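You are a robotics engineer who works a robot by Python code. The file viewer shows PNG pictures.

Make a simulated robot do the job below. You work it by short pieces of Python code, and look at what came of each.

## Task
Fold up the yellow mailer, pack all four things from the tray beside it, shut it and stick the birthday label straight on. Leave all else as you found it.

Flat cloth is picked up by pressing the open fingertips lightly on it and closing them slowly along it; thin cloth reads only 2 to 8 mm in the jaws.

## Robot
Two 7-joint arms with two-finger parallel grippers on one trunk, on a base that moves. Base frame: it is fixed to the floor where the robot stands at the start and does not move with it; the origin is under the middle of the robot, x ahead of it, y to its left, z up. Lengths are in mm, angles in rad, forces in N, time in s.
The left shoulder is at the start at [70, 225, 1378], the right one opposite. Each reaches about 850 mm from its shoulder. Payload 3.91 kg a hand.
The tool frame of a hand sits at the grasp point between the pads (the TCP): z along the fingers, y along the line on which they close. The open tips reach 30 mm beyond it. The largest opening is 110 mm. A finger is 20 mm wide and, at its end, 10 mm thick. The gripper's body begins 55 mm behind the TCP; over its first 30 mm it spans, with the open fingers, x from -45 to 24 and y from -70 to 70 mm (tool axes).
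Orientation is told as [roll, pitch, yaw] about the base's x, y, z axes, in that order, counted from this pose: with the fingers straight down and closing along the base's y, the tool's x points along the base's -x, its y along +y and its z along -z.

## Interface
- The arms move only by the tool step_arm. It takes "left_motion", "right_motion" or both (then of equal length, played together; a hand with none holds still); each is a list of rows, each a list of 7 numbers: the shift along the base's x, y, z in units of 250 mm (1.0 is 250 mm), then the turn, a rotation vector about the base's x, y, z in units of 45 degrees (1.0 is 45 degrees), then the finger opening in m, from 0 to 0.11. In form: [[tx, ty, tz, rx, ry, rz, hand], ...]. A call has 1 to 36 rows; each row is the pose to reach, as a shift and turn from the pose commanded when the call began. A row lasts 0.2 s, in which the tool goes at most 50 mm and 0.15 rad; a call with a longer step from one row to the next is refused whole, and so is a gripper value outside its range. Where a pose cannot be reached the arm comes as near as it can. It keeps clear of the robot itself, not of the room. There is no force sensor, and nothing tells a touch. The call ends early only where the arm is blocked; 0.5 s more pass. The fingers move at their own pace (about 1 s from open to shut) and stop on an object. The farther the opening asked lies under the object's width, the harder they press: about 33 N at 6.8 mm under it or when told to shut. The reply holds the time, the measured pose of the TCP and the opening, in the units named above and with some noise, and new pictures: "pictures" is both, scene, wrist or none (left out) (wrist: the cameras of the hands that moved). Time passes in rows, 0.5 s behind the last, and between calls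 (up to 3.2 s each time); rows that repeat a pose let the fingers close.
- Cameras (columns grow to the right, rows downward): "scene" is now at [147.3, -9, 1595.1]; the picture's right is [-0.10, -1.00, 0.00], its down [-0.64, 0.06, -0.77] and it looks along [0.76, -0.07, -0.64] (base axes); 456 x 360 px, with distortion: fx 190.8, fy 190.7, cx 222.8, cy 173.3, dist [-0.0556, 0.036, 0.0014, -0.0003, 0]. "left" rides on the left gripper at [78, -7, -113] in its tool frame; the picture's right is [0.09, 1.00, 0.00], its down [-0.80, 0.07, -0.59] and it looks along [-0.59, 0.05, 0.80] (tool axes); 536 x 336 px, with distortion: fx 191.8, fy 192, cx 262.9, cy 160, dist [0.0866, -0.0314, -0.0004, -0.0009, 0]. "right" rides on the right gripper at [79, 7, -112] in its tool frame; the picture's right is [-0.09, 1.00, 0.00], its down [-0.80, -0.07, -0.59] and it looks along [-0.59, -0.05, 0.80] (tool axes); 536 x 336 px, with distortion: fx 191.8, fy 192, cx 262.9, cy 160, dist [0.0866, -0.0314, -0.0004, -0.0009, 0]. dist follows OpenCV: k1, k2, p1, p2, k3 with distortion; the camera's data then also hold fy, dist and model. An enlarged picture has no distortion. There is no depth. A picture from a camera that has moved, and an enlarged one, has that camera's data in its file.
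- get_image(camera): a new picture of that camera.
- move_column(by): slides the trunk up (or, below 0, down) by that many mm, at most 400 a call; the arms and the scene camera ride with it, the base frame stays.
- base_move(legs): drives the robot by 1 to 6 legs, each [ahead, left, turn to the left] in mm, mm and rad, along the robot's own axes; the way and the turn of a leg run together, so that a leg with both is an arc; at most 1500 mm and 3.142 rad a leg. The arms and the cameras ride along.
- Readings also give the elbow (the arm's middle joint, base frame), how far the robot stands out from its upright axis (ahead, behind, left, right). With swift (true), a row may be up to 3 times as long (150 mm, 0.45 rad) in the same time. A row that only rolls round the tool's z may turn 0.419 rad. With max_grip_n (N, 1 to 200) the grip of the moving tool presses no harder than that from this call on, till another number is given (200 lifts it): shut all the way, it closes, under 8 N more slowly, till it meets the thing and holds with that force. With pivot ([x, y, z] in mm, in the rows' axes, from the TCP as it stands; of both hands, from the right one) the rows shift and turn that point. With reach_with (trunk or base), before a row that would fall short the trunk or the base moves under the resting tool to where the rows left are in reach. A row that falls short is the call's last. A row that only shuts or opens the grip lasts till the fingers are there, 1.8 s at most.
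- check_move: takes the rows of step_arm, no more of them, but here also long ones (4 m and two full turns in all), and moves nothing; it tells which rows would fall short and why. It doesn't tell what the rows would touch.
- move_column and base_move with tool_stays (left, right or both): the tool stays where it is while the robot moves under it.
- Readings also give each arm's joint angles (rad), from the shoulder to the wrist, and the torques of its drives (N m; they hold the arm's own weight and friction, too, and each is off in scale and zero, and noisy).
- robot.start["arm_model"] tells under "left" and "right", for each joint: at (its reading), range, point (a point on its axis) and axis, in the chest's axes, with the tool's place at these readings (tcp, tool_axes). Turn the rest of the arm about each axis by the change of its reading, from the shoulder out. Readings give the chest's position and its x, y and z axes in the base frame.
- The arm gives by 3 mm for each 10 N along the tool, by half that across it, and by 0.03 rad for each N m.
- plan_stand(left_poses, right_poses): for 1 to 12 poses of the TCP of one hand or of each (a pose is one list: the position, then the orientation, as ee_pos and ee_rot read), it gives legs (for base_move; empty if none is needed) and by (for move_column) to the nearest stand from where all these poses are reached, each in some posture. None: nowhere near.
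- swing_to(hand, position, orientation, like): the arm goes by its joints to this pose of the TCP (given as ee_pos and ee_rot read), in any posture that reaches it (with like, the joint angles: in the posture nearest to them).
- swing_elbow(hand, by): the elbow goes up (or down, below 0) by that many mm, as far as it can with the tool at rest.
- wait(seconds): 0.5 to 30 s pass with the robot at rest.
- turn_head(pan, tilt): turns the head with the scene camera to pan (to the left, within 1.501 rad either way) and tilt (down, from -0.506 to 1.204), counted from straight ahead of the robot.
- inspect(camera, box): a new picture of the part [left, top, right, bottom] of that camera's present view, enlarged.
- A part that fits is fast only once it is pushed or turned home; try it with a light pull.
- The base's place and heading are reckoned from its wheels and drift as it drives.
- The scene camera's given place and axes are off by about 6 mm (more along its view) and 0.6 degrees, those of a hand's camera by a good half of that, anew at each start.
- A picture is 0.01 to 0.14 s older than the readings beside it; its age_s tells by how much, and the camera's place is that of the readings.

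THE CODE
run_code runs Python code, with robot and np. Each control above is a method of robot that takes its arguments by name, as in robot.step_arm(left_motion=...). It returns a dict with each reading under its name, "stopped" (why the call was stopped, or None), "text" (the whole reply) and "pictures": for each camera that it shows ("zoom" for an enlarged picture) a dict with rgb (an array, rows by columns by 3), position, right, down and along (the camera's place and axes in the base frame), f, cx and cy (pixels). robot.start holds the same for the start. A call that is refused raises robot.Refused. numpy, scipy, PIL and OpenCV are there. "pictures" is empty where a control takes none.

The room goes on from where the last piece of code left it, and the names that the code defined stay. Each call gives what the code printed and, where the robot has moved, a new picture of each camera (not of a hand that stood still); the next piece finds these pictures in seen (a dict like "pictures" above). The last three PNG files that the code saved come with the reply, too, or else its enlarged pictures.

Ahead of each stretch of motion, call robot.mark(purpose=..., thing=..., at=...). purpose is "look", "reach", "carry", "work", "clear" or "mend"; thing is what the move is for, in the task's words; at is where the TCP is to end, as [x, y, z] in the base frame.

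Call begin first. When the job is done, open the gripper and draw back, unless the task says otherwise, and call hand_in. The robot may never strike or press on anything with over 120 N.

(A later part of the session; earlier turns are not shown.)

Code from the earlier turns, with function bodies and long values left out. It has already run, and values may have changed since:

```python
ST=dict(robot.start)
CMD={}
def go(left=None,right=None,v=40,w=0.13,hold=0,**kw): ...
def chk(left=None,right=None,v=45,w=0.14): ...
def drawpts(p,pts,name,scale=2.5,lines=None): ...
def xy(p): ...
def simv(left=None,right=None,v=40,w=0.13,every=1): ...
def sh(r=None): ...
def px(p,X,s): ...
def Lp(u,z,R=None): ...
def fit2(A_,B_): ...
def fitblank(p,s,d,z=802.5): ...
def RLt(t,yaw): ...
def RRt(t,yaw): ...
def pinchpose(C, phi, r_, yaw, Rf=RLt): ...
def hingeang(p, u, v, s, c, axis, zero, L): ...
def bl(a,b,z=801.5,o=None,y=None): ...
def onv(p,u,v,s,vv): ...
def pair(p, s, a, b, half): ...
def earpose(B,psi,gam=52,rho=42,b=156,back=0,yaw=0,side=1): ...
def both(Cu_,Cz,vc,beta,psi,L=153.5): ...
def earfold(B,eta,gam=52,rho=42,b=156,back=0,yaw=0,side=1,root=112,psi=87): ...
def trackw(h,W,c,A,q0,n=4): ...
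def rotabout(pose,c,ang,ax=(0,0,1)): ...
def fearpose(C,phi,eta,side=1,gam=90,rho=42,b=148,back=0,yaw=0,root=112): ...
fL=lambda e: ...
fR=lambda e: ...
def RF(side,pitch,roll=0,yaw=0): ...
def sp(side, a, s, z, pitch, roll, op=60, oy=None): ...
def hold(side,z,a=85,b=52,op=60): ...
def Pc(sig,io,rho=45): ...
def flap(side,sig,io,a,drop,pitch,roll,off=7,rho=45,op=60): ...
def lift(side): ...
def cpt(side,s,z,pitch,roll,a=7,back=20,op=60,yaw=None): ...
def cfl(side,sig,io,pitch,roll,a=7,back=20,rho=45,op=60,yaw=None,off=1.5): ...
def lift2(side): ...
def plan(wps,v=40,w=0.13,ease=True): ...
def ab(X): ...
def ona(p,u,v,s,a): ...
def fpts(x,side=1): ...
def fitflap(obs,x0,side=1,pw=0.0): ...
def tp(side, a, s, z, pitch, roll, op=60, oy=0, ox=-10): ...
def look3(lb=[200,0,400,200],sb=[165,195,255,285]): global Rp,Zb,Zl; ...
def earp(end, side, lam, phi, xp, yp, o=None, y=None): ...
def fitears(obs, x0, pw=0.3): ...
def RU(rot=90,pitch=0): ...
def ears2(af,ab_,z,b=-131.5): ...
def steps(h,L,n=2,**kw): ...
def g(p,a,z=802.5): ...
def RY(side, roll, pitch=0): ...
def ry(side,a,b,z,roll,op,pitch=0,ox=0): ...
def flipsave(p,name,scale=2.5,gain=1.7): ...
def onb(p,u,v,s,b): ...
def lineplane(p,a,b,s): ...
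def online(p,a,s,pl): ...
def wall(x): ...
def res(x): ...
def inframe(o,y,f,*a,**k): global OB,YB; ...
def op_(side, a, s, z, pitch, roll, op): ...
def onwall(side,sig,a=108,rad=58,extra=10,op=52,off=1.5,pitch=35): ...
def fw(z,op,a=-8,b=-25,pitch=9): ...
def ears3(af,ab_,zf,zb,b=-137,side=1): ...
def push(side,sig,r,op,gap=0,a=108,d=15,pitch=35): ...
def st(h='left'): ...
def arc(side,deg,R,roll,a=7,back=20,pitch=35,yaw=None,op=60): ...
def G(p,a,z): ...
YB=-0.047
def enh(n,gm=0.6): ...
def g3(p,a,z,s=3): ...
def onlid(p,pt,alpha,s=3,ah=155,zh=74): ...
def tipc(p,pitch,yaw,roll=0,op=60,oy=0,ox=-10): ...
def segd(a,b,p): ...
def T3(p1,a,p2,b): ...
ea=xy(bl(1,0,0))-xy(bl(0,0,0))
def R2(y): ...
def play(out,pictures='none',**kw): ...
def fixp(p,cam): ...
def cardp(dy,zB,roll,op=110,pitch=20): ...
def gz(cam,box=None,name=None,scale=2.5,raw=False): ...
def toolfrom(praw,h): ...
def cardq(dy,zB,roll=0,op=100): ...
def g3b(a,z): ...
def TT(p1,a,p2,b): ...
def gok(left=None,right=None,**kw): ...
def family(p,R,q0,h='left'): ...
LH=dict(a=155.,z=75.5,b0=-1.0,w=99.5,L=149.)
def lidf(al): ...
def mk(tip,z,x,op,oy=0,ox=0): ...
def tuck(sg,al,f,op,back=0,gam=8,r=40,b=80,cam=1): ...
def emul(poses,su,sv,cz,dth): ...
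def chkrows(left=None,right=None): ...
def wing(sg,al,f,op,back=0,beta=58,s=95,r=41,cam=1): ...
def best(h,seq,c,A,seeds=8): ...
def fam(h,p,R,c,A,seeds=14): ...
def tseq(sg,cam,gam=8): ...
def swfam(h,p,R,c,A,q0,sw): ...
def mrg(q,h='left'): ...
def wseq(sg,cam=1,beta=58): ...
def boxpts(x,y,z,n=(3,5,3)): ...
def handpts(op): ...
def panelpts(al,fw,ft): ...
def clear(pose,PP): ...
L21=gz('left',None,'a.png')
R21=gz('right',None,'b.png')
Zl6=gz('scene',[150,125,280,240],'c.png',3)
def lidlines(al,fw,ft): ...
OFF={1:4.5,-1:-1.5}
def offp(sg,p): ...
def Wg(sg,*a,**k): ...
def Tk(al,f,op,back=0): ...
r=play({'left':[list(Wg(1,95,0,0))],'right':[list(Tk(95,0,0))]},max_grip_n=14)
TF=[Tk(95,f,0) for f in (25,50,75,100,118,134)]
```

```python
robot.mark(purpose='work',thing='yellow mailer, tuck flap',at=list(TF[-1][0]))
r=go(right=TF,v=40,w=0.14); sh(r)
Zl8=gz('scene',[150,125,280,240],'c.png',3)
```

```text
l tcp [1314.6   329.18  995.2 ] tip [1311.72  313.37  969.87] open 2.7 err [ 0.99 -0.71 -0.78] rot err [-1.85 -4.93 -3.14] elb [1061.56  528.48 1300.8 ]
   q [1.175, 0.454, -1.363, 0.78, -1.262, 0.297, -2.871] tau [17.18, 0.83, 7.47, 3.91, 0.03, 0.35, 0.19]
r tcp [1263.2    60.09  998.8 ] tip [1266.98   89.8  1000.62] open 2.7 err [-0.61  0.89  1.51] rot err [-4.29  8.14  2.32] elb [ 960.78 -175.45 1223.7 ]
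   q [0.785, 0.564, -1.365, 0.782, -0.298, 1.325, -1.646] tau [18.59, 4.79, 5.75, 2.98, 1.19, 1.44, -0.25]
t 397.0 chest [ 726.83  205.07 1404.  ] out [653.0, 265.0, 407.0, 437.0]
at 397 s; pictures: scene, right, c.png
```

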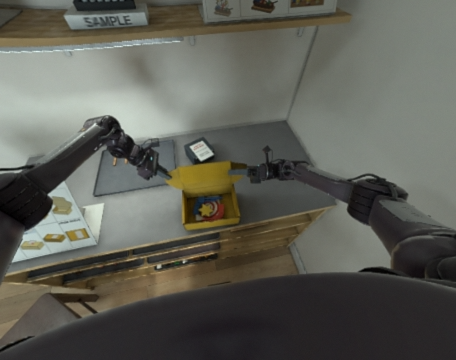

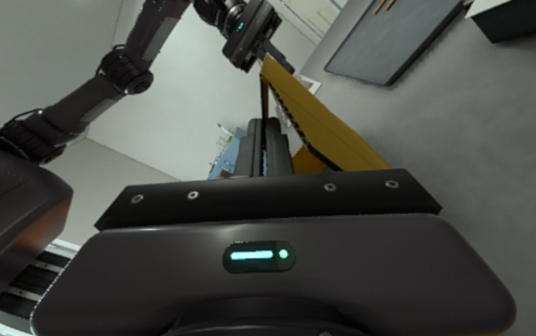

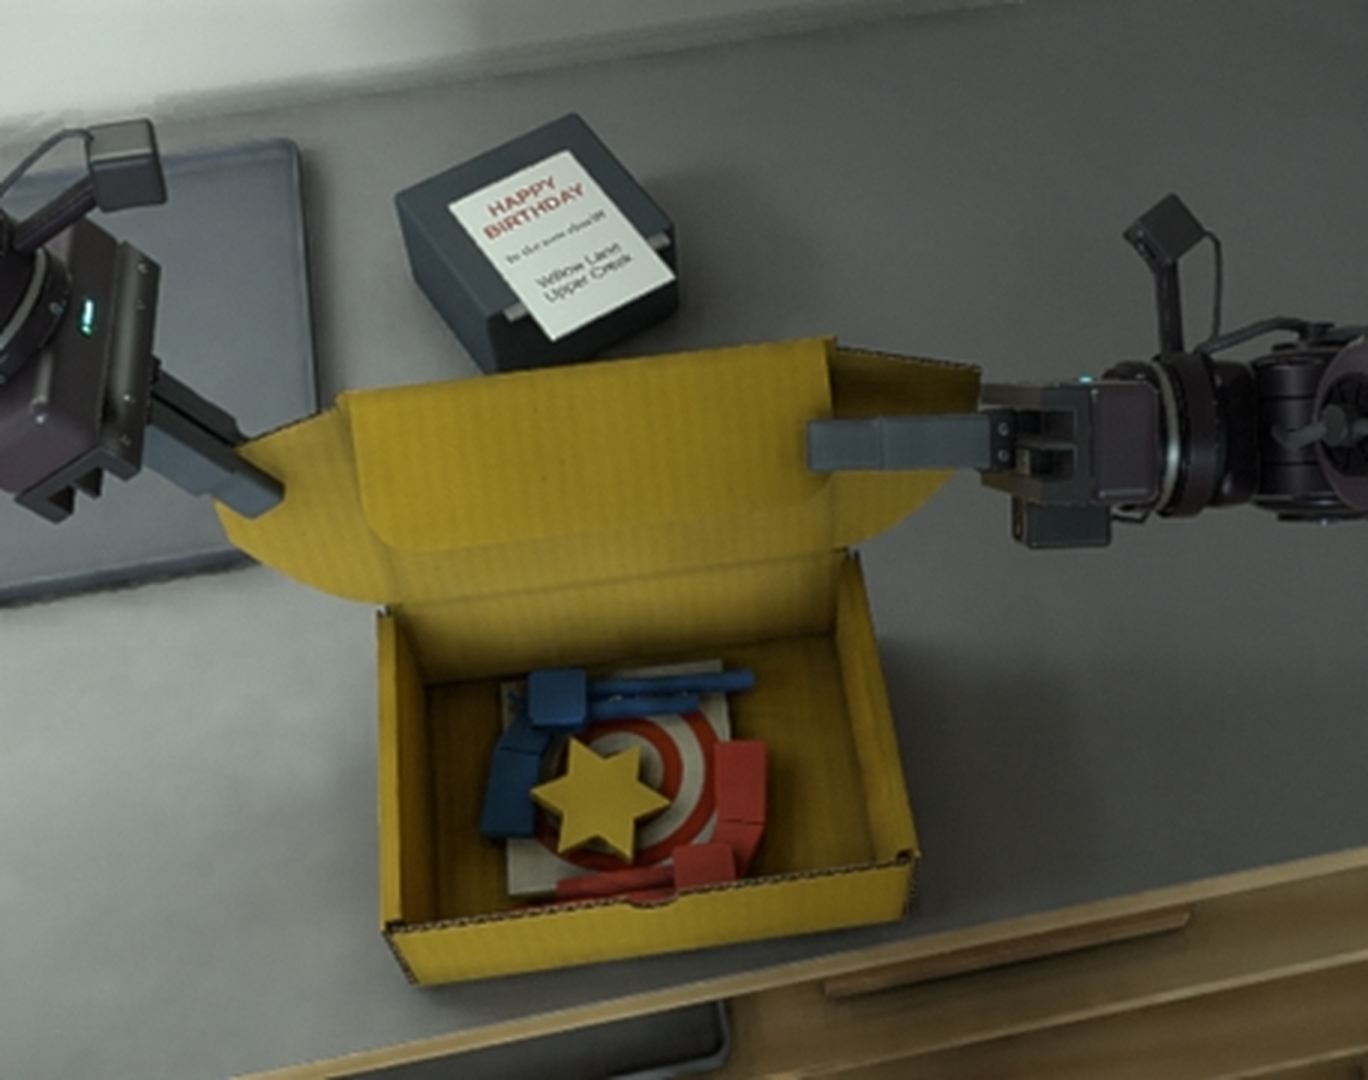

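```python
W1=[Tk(95,110,0),Tk(95,88,30),Tk(95,78,36)]
W2=[Tk(95,76,36,50),Wg(-1,95,0,36,75),Wg(-1,95,0,36,55)]
out=plan({'right':W1+W2},40,0.14); PP=panelpts(95,0,74); 
for i,p in enumerate(out['right']):
    if i>=7 and i%2==0: print(i,clear(p,PP))
simv(right=W1+W2,v=40,w=0.14,every=4)
robot.mark(purpose='reach',thing='yellow mailer, right wing',at=list(Wg(-1,95,0,36,0)[0]))
r=gok(right=W1+W2,v=40,w=0.14)
if r: sh(r)
```

```text
8 {'fing': 'tuck 19', 'body': 'wing 48', 'cam': 'wing 90'}
10 {'fing': 'wing 38', 'body': 'wing 67', 'cam': 'wing 118'}
12 {'fing': 'wing 30', 'body': 'wing 68', 'cam': 'wing 129'}
14 {'fing': 'wing 22', 'body': 'wing 76', 'cam': 'wing 144'}
16 {'fing': 'wing 20', 'body': 'wing 86', 'cam': 'wing 159'}
18 {'fing': 'wing 22', 'body': 'wing 99', 'cam': 'wing 173'}
20 {'fing': 'wing 26', 'body': 'wing 110', 'cam': 'wing 186'}
22 {'fing': 'wing 36', 'body': 'wing 121', 'cam': 'tuck 189'}
24 {'fing': 'wing 46', 'body': 'wing 128', 'cam': 'tuck 182'}
r 0 [1261.09   59.33 1002.61] [0.79, 0.56, -1.34, 0.78, -0.36, 1.31, -1.56] 0.0 0.000 elb [ 964.99 -173.22 1221.03] w [1235.13 -128.62  992.53]
r 4 [1254.91   59.62 1024.22] [0.75, 0.65, -1.17, 0.94, -0.64, 1.14, -1.2] 0.0 0.000 elb [ 950.18 -195.28 1226.34] w [1226.16 -128.2  1024.25]
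r 8 [1252.68   34.83 1038.61] [0.76, 0.7, -1.12, 0.96, -0.8, 1.12, -0.98] 0.0 0.000 elb [ 946.44 -207.7  1235.59] w [1224.93 -153.03 1044.89]
r 12 [1258.69    2.63 1044.01] [1.09, 0.67, -1.63, 0.82, -0.69, 1.35, -1.2] 0.0 0.000 elb [ 991.95 -202.17 1288.88] w [1265.36 -184.45 1076.42]
r 16 [1271.25   -7.32 1049.12] [1.35, 0.6, -2.05, 0.82, -0.53, 1.37, -1.47] 0.0 0.000 elb [1023.96 -186.09 1338.71] w [1306.05 -176.73 1127.77]
r 20 [1283.8   -17.28 1054.23] [1.57, 0.57, -2.32, 0.96, -0.43, 1.19, -1.78] 0.0 0.000 elb [1035.44 -181.18 1391.5 ] w [1319.53 -154.97 1180.17]
r 24 [1296.36  -27.23 1059.34] [1.78, 0.56, -2.51, 1.19, -0.36, 0.88, -2.09] 0.0 0.000 elb [1032.46 -181.68 1443.18] w [1305.51 -128.38 1219.94]
r 25 [1295.38  -16.58 1042.45] [1.74, 0.54, -2.49, 1.17, -0.34, 0.85, -2.08] 0.0 0.000 elb [1037.18 -176.35 1432.32] w [1304.53 -117.72 1203.04]
26 rows: every row is in reach
l tcp [1314.21  329.05  995.  ] tip [1311.22  313.41  969.57] open 2.6 err [ 0.6  -0.85 -0.98] rot err [ 5.14 -1.51 -4.26] elb [1065.33  526.83 1305.5 ]
   q [1.173, 0.443, -1.365, 0.764, -1.264, 0.293, -2.876] tau [18.46, 0.2, 7.66, 3.83, 0.09, 0.57, 0.1]
r tcp [1294.06  -16.12 1044.5 ] tip [1292.79   -0.06 1019.19] open 36.3 err [-1.32  0.45  2.05] rot err [ 2.52 -3.51 -6.81] elb [1025.25 -198.44 1414.7 ]
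   q [1.641, 0.623, -2.217, 1.166, -0.668, 0.759, -2.325] tau [21.04, -0.01, 5.7, -2.43, 0.8, 0.68, -0.12]
t 403.4 chest [ 727.6   205.34 1406.2 ] out [653.0, 265.0, 403.0, 465.0]
at 403 s; pictures: scene, right
```

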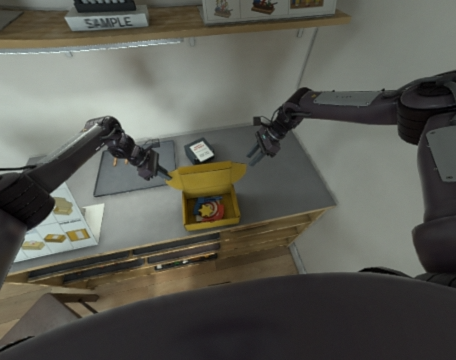

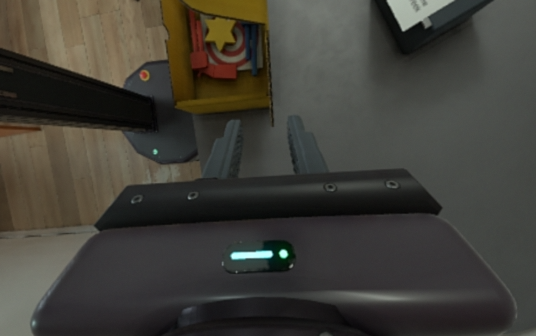

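```python
R22=gz('right',None); L22=gz('left',None); Zl9=gz('scene',[150,125,280,240])
LL=lidlines(95,0,72)
drawpts(R22,None,'b.png',2.5,[[x-1.5*ea for x in l] for l in LL]); drawpts(L22,None,'a.png',2.5,[[x+4.5*ea for x in l] for l in LL[:1]+LL[2:]]); drawpts(Zl9,None,'c.png',3,LL)
```

```text
at 403 s; pictures: b.png, a.png, c.png
```

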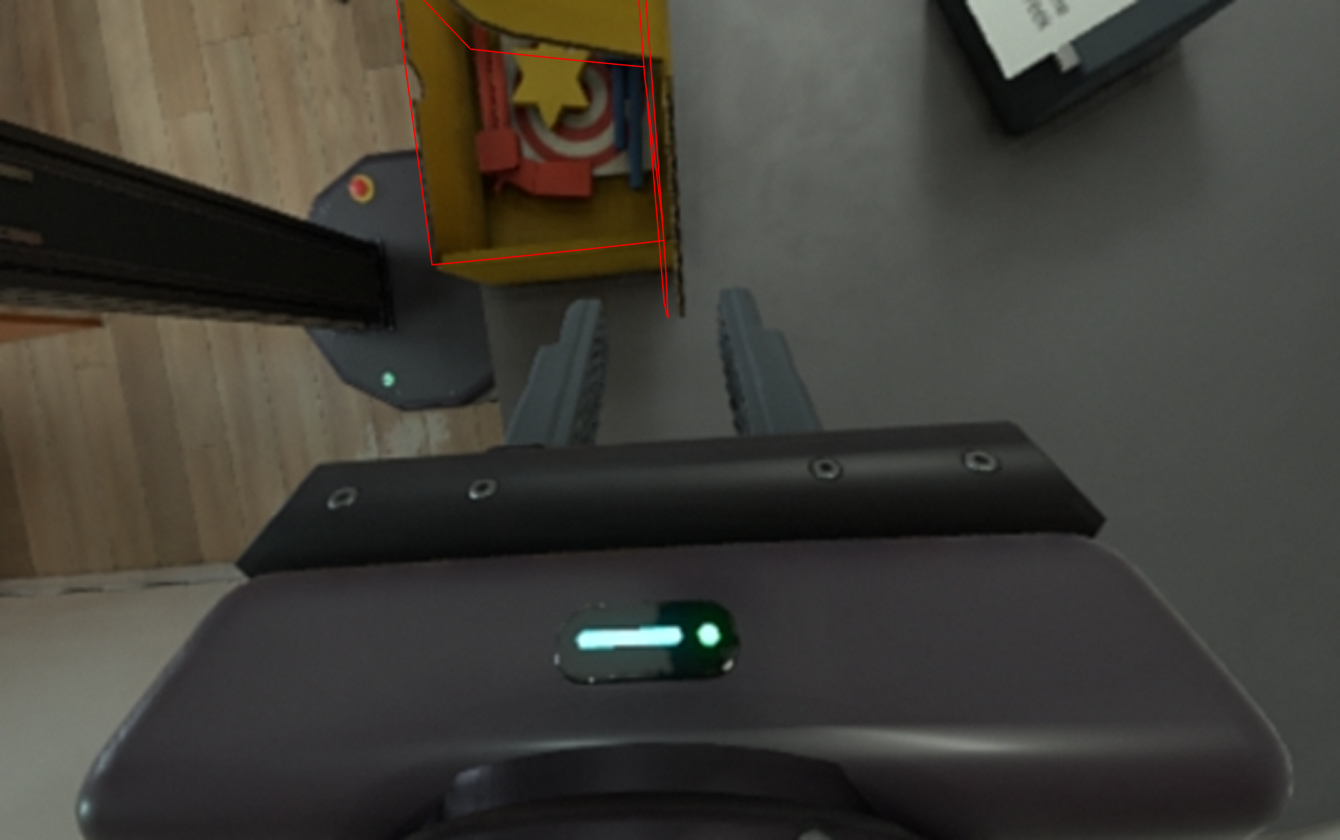

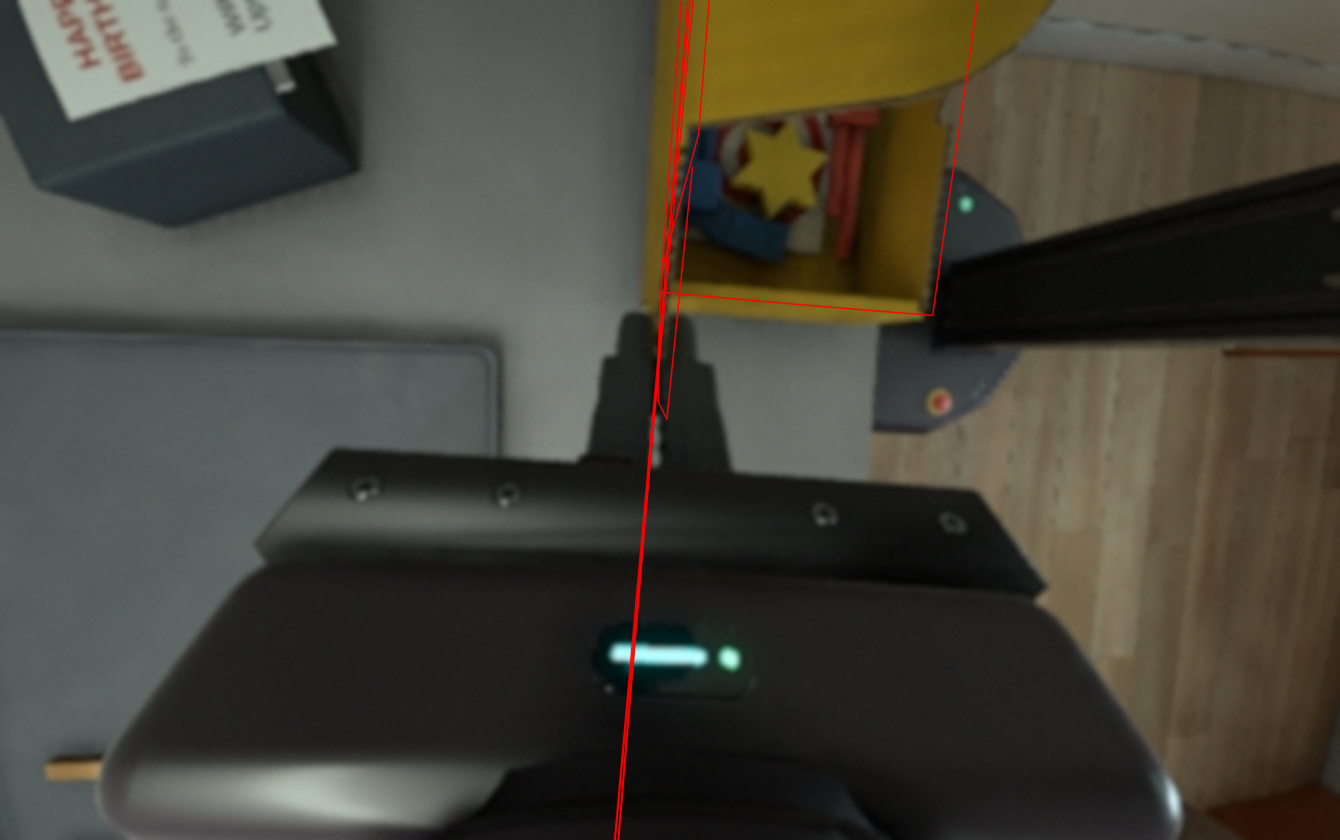

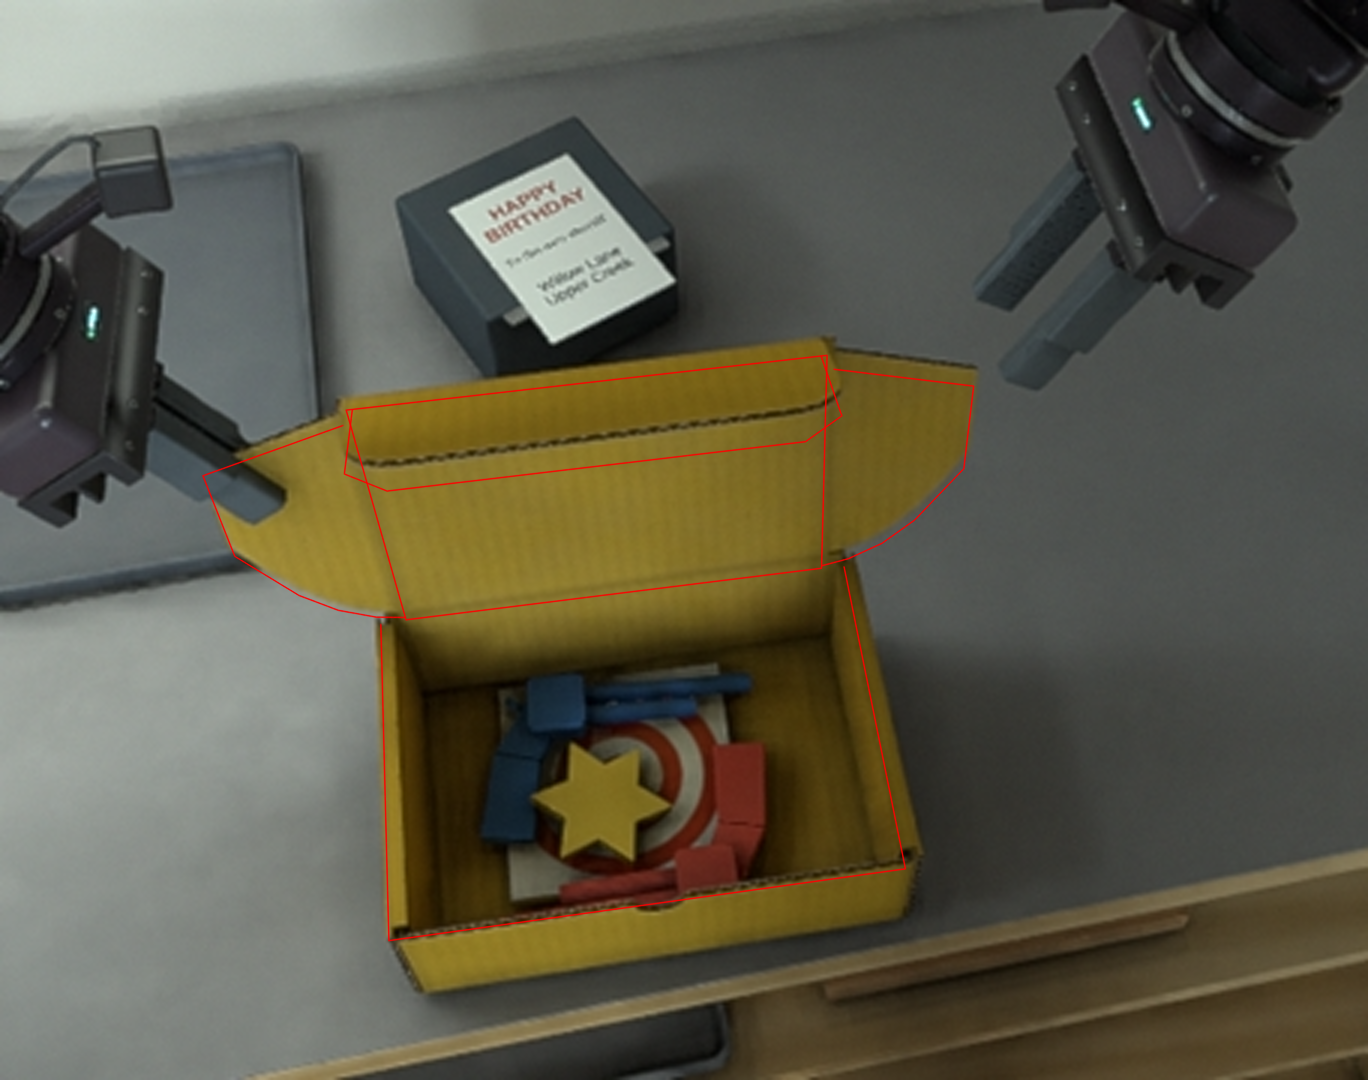

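```python
OFF={1:4.5,-1:3.0}
r=gok(right=[Wg(-1,95,0,30,25),Wg(-1,95,0,30,0)],v=25)
r=play({'right':[list(Wg(-1,95,0,0))]},max_grip_n=14); sh(r)
SCH=((92,14),(88,30),(83,47),(79,63),(75,78),(71,91),(63,96),(55,96),(46,96),(38,96))
FL=[Wg(1,al,f,0) for al,f in SCH]; FR=[Wg(-1,al,f,0) for al,f in SCH]
def hp(fw_,b,h,pitch,op,yaw=0,ox=-10,off=3.7,roll=0):
    R=RF(1,pitch,roll,YB+yaw); return (xy(bl(LH['a']+off-fw_,b,801+LH['z']+h))-R@np.array([ox,0,30.]),R,op/1000)
def top(al,b=-15,s=112,gap=0,pitch=22,op=40):
    t=np.radians(al); n=1.5+gap; return hp(s*np.cos(t)-n*np.sin(t),b,s*np.sin(t)+n*np.cos(t),pitch,op)
def tk(al,f,b=10,r=55,gap=0,pitch=80,op=50):
    t=np.radians(al); d=np.radians(al-f); n=1.5+gap
    return hp(149*np.cos(t)+r*np.cos(d)-n*np.sin(d),b,149*np.sin(t)+r*np.sin(d)+n*np.cos(d),pitch,op)
RO=[Wg(-1,38,96,22),Wg(-1,38,96,22,50),hp(150,-155,55,72,30),hp(125,-140,112,50,40),hp(92,-70,118,30,40),top(38,gap=18),top(38)]
LO=[Wg(1,38,96,22),Wg(1,38,96,22,50),hp(205,90,45,82,40),hp(200,25,88,80,50),tk(38,66,gap=10)]
PU=[(38,66),(36,82),(34,97),(33,112),(27,112),(22,110)]
Ls=FL+[FL[-1]]*len(RO)+LO+[tk(al,f,r=min(55,(149*np.sin(np.radians(al))-10))) for al,f in PU]
Rs=FR+RO+[RO[-1]]*len(LO)+[top(al) for al,f in PU]
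print(len(Ls),chkrows(left=Ls,right=Rs))
chk(left=FL,right=FR,v=35,w=0.12)
```

```text
3 rows: every row is in reach
l tcp [1314.11  329.04  995.  ] tip [1311.06  313.36  969.61] open 2.6 err [ 0.5  -0.85 -0.98] rot err [ 3.13  0.18 -5.31] elb [1065.33  526.83 1305.5 ]
   q [1.175, 0.443, -1.365, 0.763, -1.265, 0.295, -2.878] tau [18.48, 0.17, 7.64, 3.95, 0.16, 0.45, 0.15]
r tcp [1294.3    12.03  999.9 ] tip [1292.86   28.11  974.61] open 2.5 err [-2.89 -0.49  3.92] rot err [ 3.78 -1.07 -0.22] elb [1040.96 -173.54 1382.4 ]
   q [1.522, 0.536, -2.194, 1.086, -0.602, 0.719, -2.297] tau [20.72, 0.36, 4.92, -2.42, 0.53, 0.64, -0.08]
t 407.5 chest [ 727.6   205.34 1406.2 ] out [653.0, 265.0, 403.0, 443.0]
28 every row is in reach
25 rows: every row is in reach
at 408 s; pictures: scene, right
```

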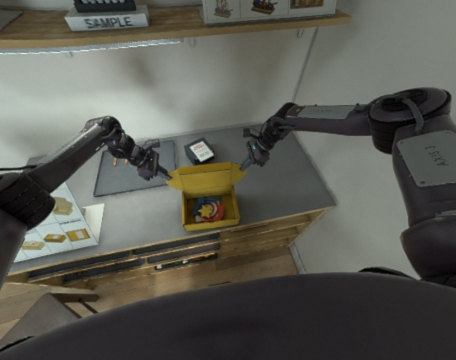

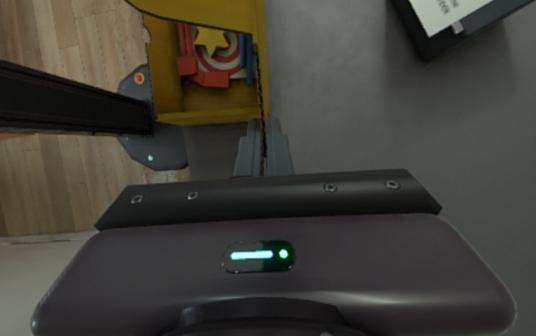

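```python
eT=CMD['right'][1].T@(np.array(ST['right_ee_pos'])-CMD['right'][0])*0.5; print(eT)
FR=[(p[0]+p[1]@eT,p[1],p[2]) for p in FR]
robot.mark(purpose='work',thing='yellow mailer, lid and wings',at=list(FR[-1][0]))
r=go(left=FL[:6],right=FR[:6],v=35,w=0.12); sh(r)
L23=gz('left',None,'a.png'); R23=gz('right',None,'b.png'); Zl10=gz('scene',[150,125,280,240],'c.png',3)
```

```text
[ 0.7  -1.6  -1.71]
l tcp [1205.75  278.13  971.6 ] tip [1228.98  277.26  952.63] open 2.6 err [-1.75  1.2   0.24] rot err [-2.42  4.11 -0.19] elb [ 934.3  592.6 1195.7]
   q [0.552, 0.674, -1.538, 1.829, 0.679, -1.051, -2.194] tau [8.36, 0.18, 6.33, 7.57, 0.6, 0.6, 0.09]
r tcp [1194.15   76.32  975.4 ] tip [1217.37   74.82  956.47] open 2.5 err [-1.59 -0.53  2.41] rot err [ 3.91  1.76 -8.44] elb [ 986.02 -207.4  1290.5 ]
   q [1.117, 0.689, -2.096, 1.888, 0.295, -1.176, -1.415] tau [14.42, -0.1, 5.69, 3.72, 1.12, 0.69, -0.25]
t 411.4 chest [ 725.1  204.2 1404.7] out [512.0, 265.0, 461.0, 480.0]
at 411 s; pictures: scene, right, left, a.png, b.png, c.png
```

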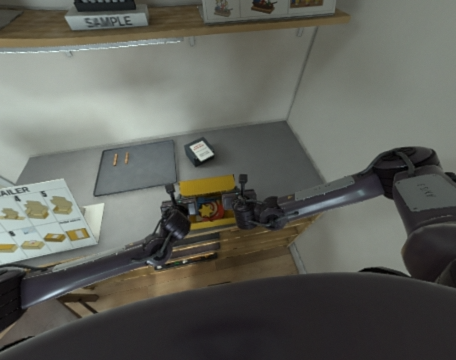

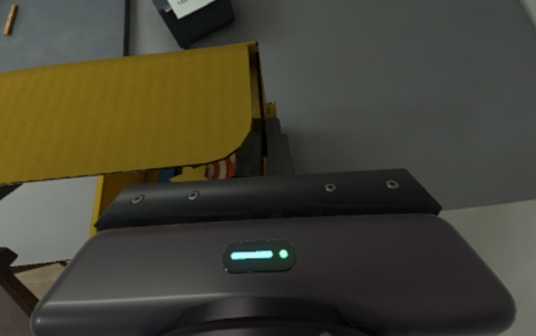

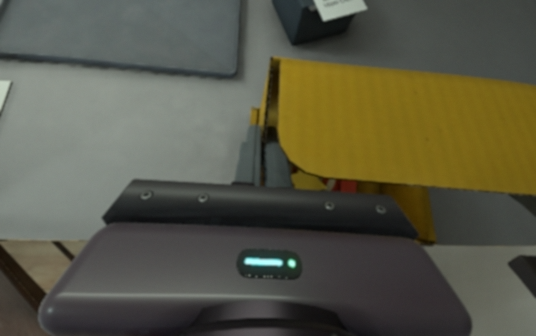

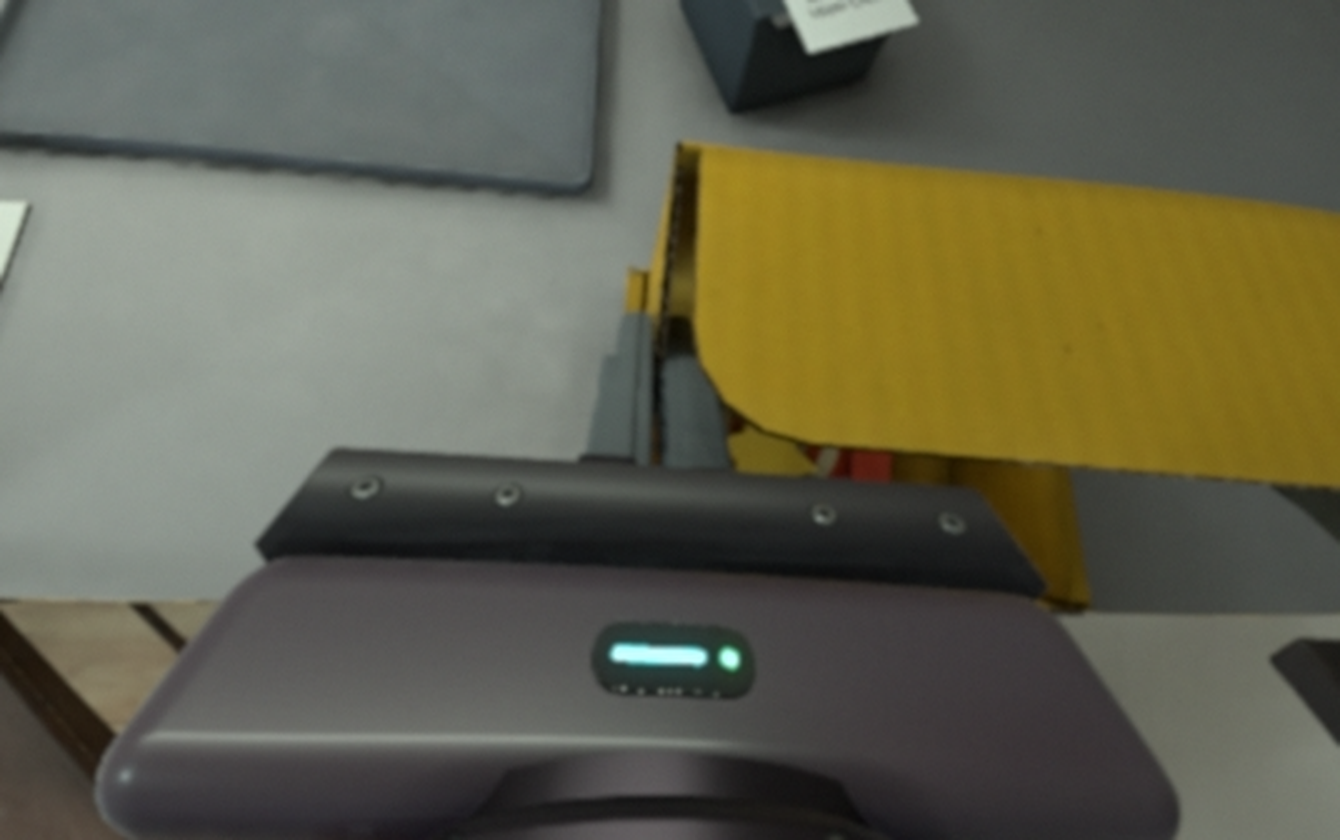

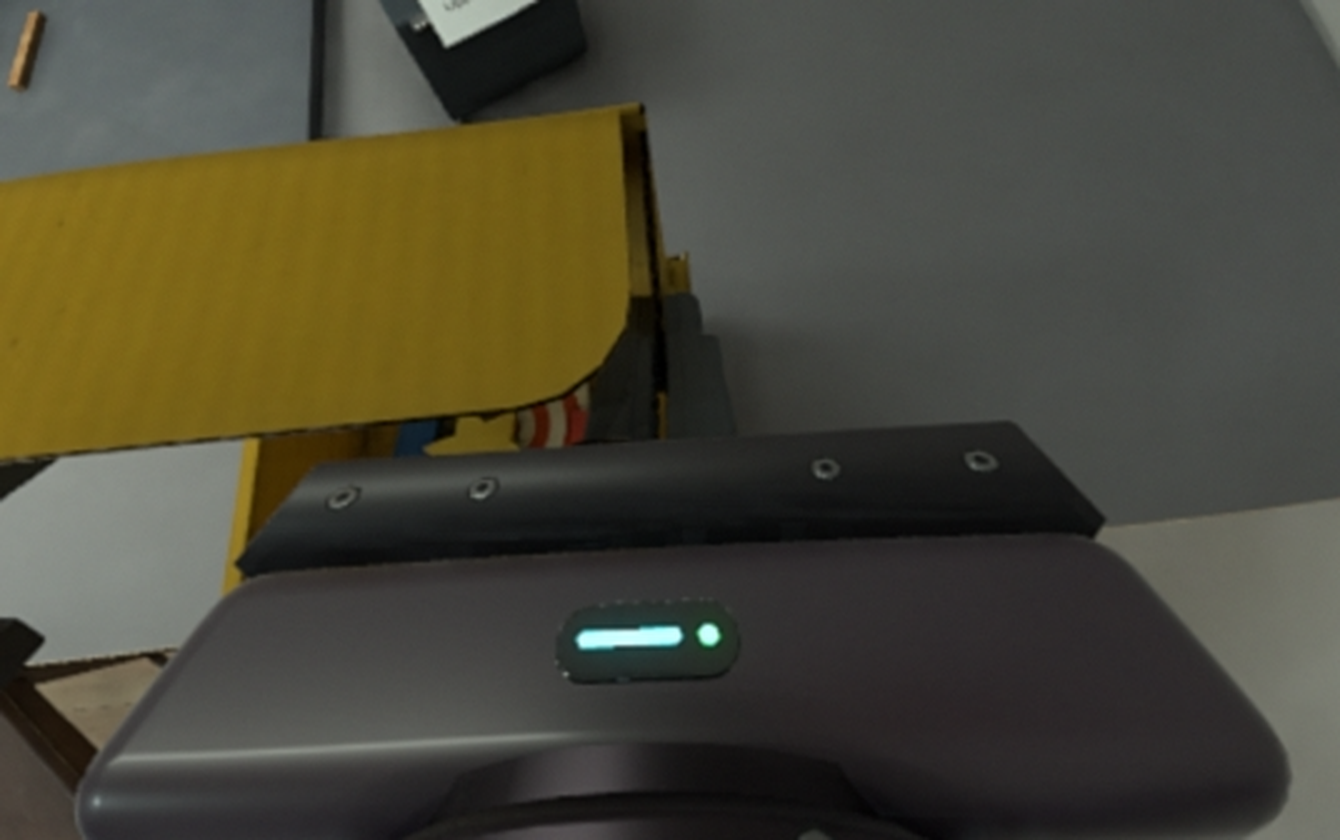

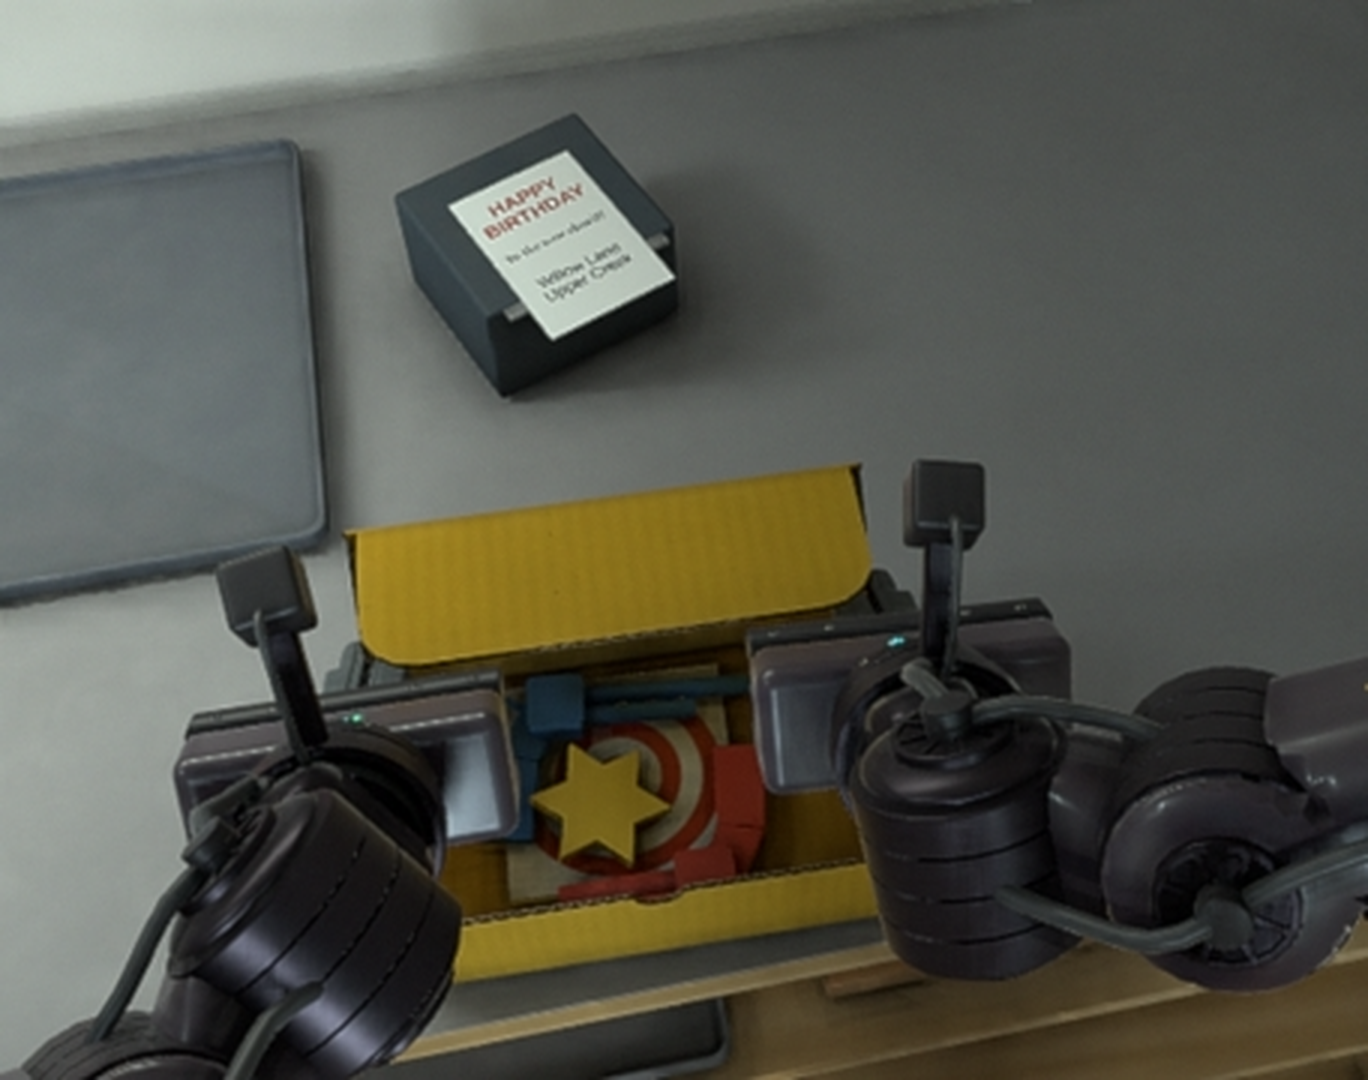

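```python
Ls2=Ls[6:]; Rs2=FR[6:]+Rs[10:]
print(chkrows(left=Ls2,right=Rs2))
r=gok(left=FL[6:],right=FR[6:],v=25,w=0.09)
if r: sh(r)
L23=gz('left',None,'a.png'); R23=gz('right',None,'b.png'); Zl10=gz('scene',[150,135,280,250],'c.png',3)
```

```text
every row is in reach
8 rows: every row is in reach
l tcp [1168.57  274.08  905.6 ] tip [1198.4   274.53  902.47] open 2.6 err [-2.    0.38  0.04] rot err [-2.09 -2.36  6.62] elb [ 884.63  486.61 1124.1 ]
   q [0.293, 0.274, -1.696, 1.098, 1.442, -0.379, -2.264] tau [3.88, -3.85, 2.87, 6.69, 0.05, 0.42, 0.01]
r tcp [1158.39   83.66  909.7 ] tip [1188.05   80.35  906.64] open 2.5 err [-0.21  0.09  3.13] rot err [ 1.45 -4.99 -8.71] elb [ 785.73  -88.37 1113.  ]
   q [-0.003, 0.276, -1.173, 1.244, 1.196, 0.005, -2.475] tau [6.86, -2.67, -0.47, 6.81, 0.86, 1.55, -0.11]
t 415.3 chest [ 722.77  204.38 1404.4 ] out [477.0, 265.0, 360.0, 368.0]
at 415 s; pictures: scene, right, left, a.png, b.png, c.png
```

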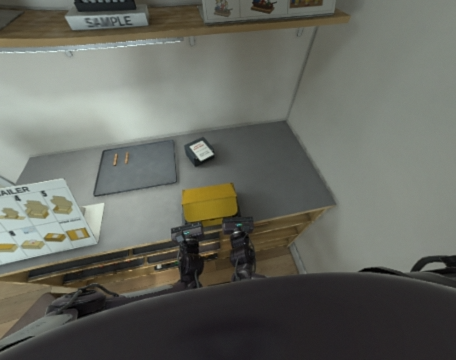

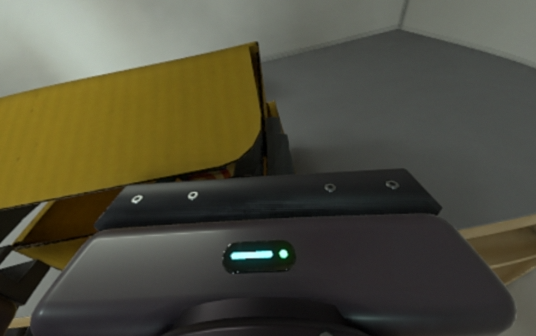

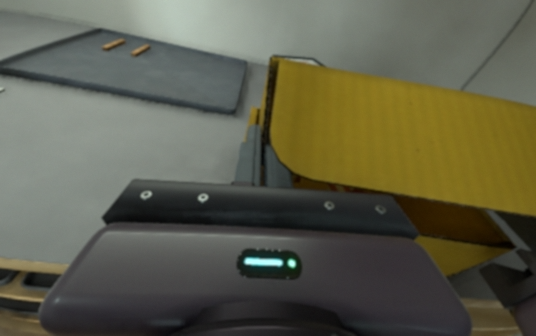

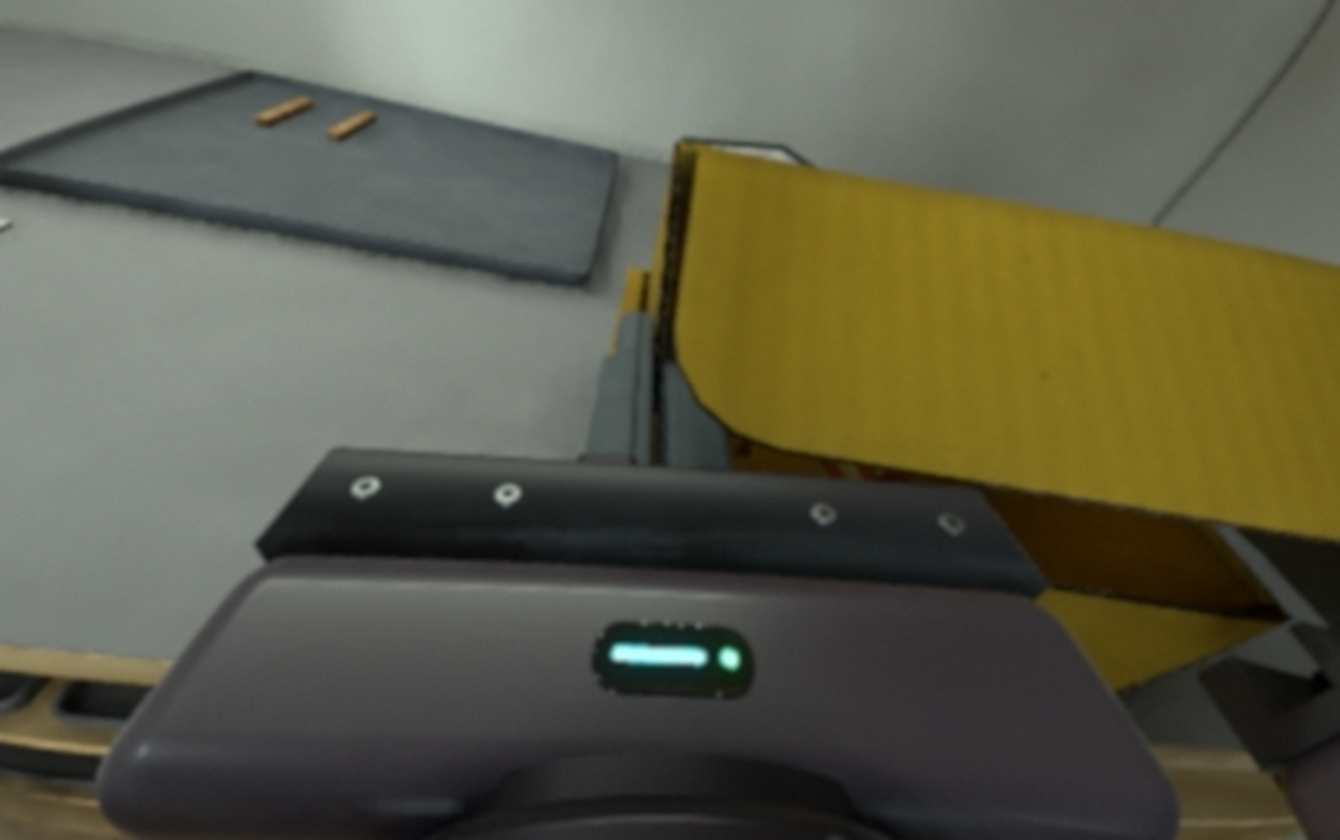

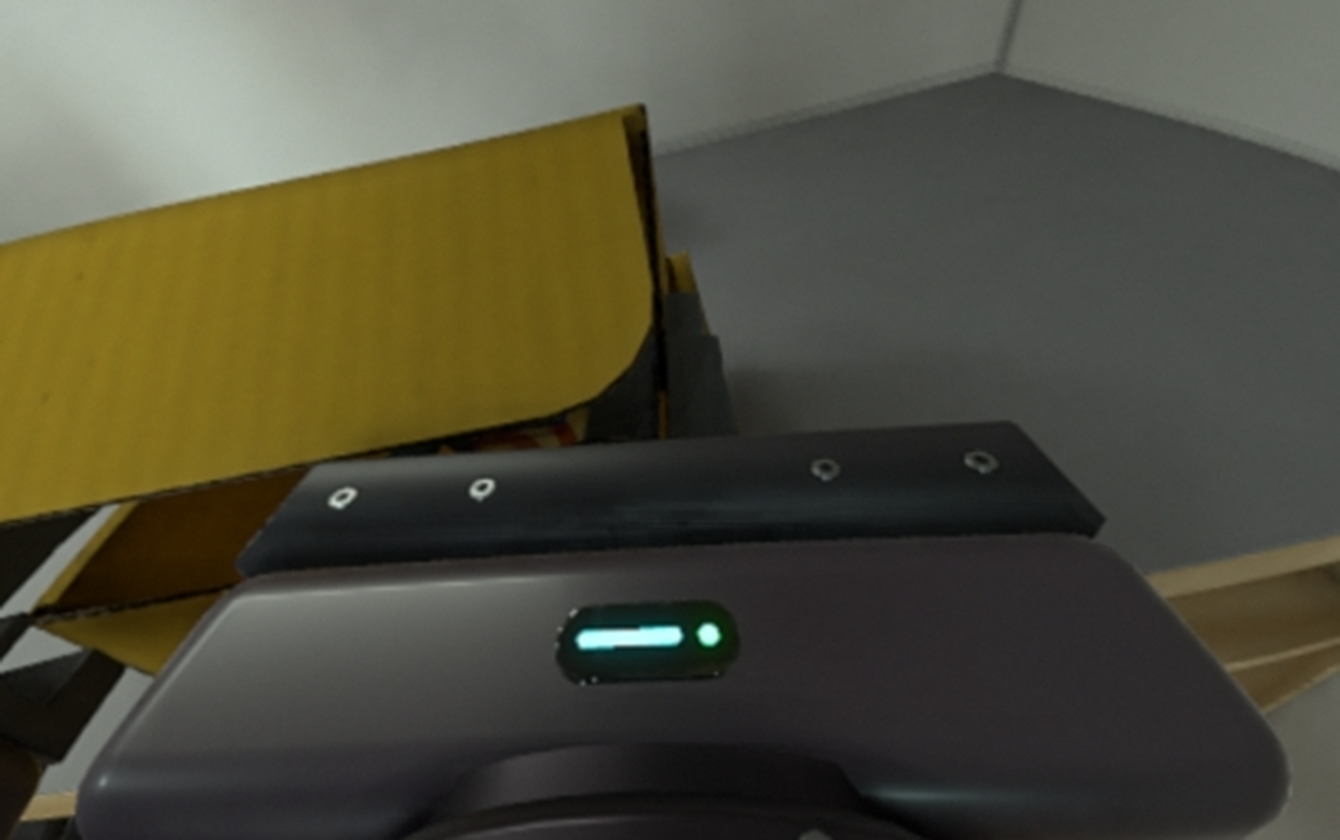

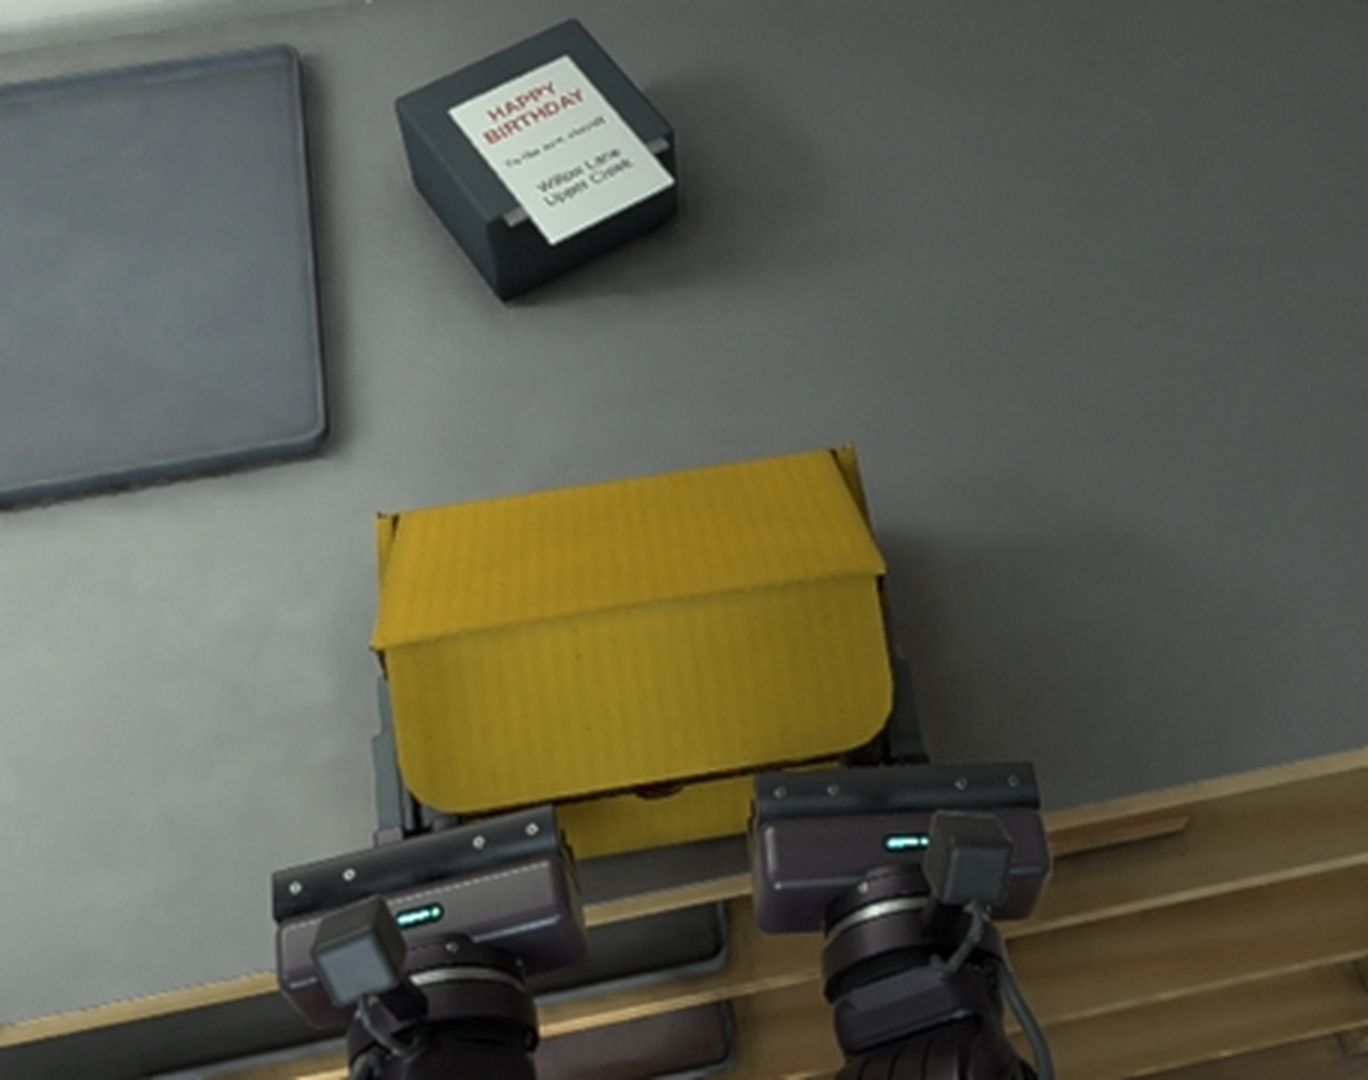

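```python
def withe(p): return (p[0]+p[1]@eT,p[1],p[2])
RO=[withe(Wg(-1,38,96,22)),withe(Wg(-1,38,96,22,52)),hp(155,-160,50,74,30),hp(128,-150,112,50,40),hp(92,-75,120,30,40),top(38,gap=20),top(38,gap=4)]
PP=panelpts(38,94,66); PP={k:v+3.7*ea for k,v in PP.items()}
out=plan({'right':RO},40,0.14)
for i,p in enumerate(out['right']): print(i,clear(p,PP))
chk(right=RO,v=40,w=0.14)
```

```text
0 {'fing': 'wing 10', 'body': 'tuck 6', 'cam': 'tuck 77'}
1 {'fing': 'wing 10', 'body': 'tuck 30', 'cam': 'tuck 100'}
2 {'fing': 'tuck 13', 'body': 'tuck 56', 'cam': 'tuck 123'}
3 {'fing': 'tuck 9', 'body': 'tuck 57', 'cam': 'tuck 132'}
4 {'fing': 'tuck 35', 'body': 'tuck 62', 'cam': 'tuck 150'}
5 {'fing': 'tuck 28', 'body': 'tuck 61', 'cam': 'tuck 155'}
6 {'fing': 'tuck 27', 'body': 'tuck 74', 'cam': 'tuck 167'}
7 {'fing': 'lid 30', 'body': 'tuck 96', 'cam': 'tuck 185'}
8 {'fing': 'lid 23', 'body': 'tuck 97', 'cam': 'lid 178'}
9 {'fing': 'tuck 29', 'body': 'tuck 98', 'cam': 'tuck 178'}
10 {'fing': 'lid 38', 'body': 'lid 99', 'cam': 'lid 181'}
11 {'fing': 'lid 30', 'body': 'tuck 82', 'cam': 'lid 165'}
12 {'fing': 'lid 22', 'body': 'tuck 67', 'cam': 'tuck 151'}
13 {'fing': 'lid 6', 'body': 'tuck 56', 'cam': 'tuck 138'}
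14 rows: every row is in reach
at 415 s; pictures: scene
```

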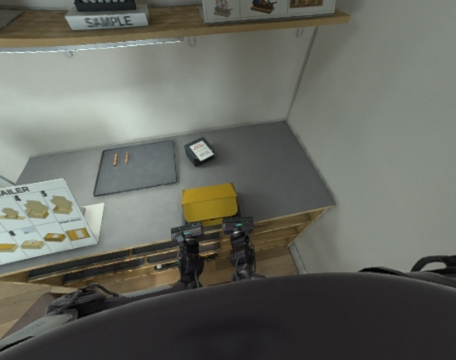

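```python
robot.mark(purpose='reach',thing='yellow mailer, lid',at=list(top(38)[0]))
r=play({'right':[list(RO[0])]}); print(ST['right_opening'])
RO2=[withe(Wg(-1,38,96,22,58)),hp(158,-160,42,76,30),hp(128,-150,112,50,40),hp(92,-75,120,30,40),top(38,gap=20),top(38,gap=4)]
r=gok(right=RO2,v=40,w=0.14)
if r: sh(r)
L23=gz('left',None,'a.png'); R23=gz('right',None,'b.png'); Zl10=gz('scene',[150,135,280,250],'c.png',3)
```

```text
21.9
14 rows: every row is in reach
l tcp [1166.33  273.37  904.4 ] tip [1196.16  273.62  901.26] open 2.6 err [-4.24 -0.34 -1.16] rot err [ 4.74 -2.02 -0.76] elb [ 881.78  485.93 1122.6 ]
   q [0.29, 0.276, -1.698, 1.1, 1.443, -0.379, -2.271] tau [5.6, -2.22, 4.29, 6.01, 1.23, 0.32, 0.26]
r tcp [1208.31  159.64  980.3 ] tip [1219.58  159.02  952.51] open 40.1 err [ 0.87 -1.66 -0.55] rot err [-2.87 -1.9  -0.72] elb [ 855.84  -53.56 1117.2 ]
   q [0.202, 0.141, -0.747, 1.686, 0.237, -1.457, -2.616] tau [11.22, -3.43, 1.52, 7.64, 0.25, 0.65, -0.1]
t 420.2 chest [ 723.11  204.01 1404.3 ] out [537.0, 265.0, 360.0, 323.0]
at 420 s; pictures: scene, right, a.png, b.png, c.png
```

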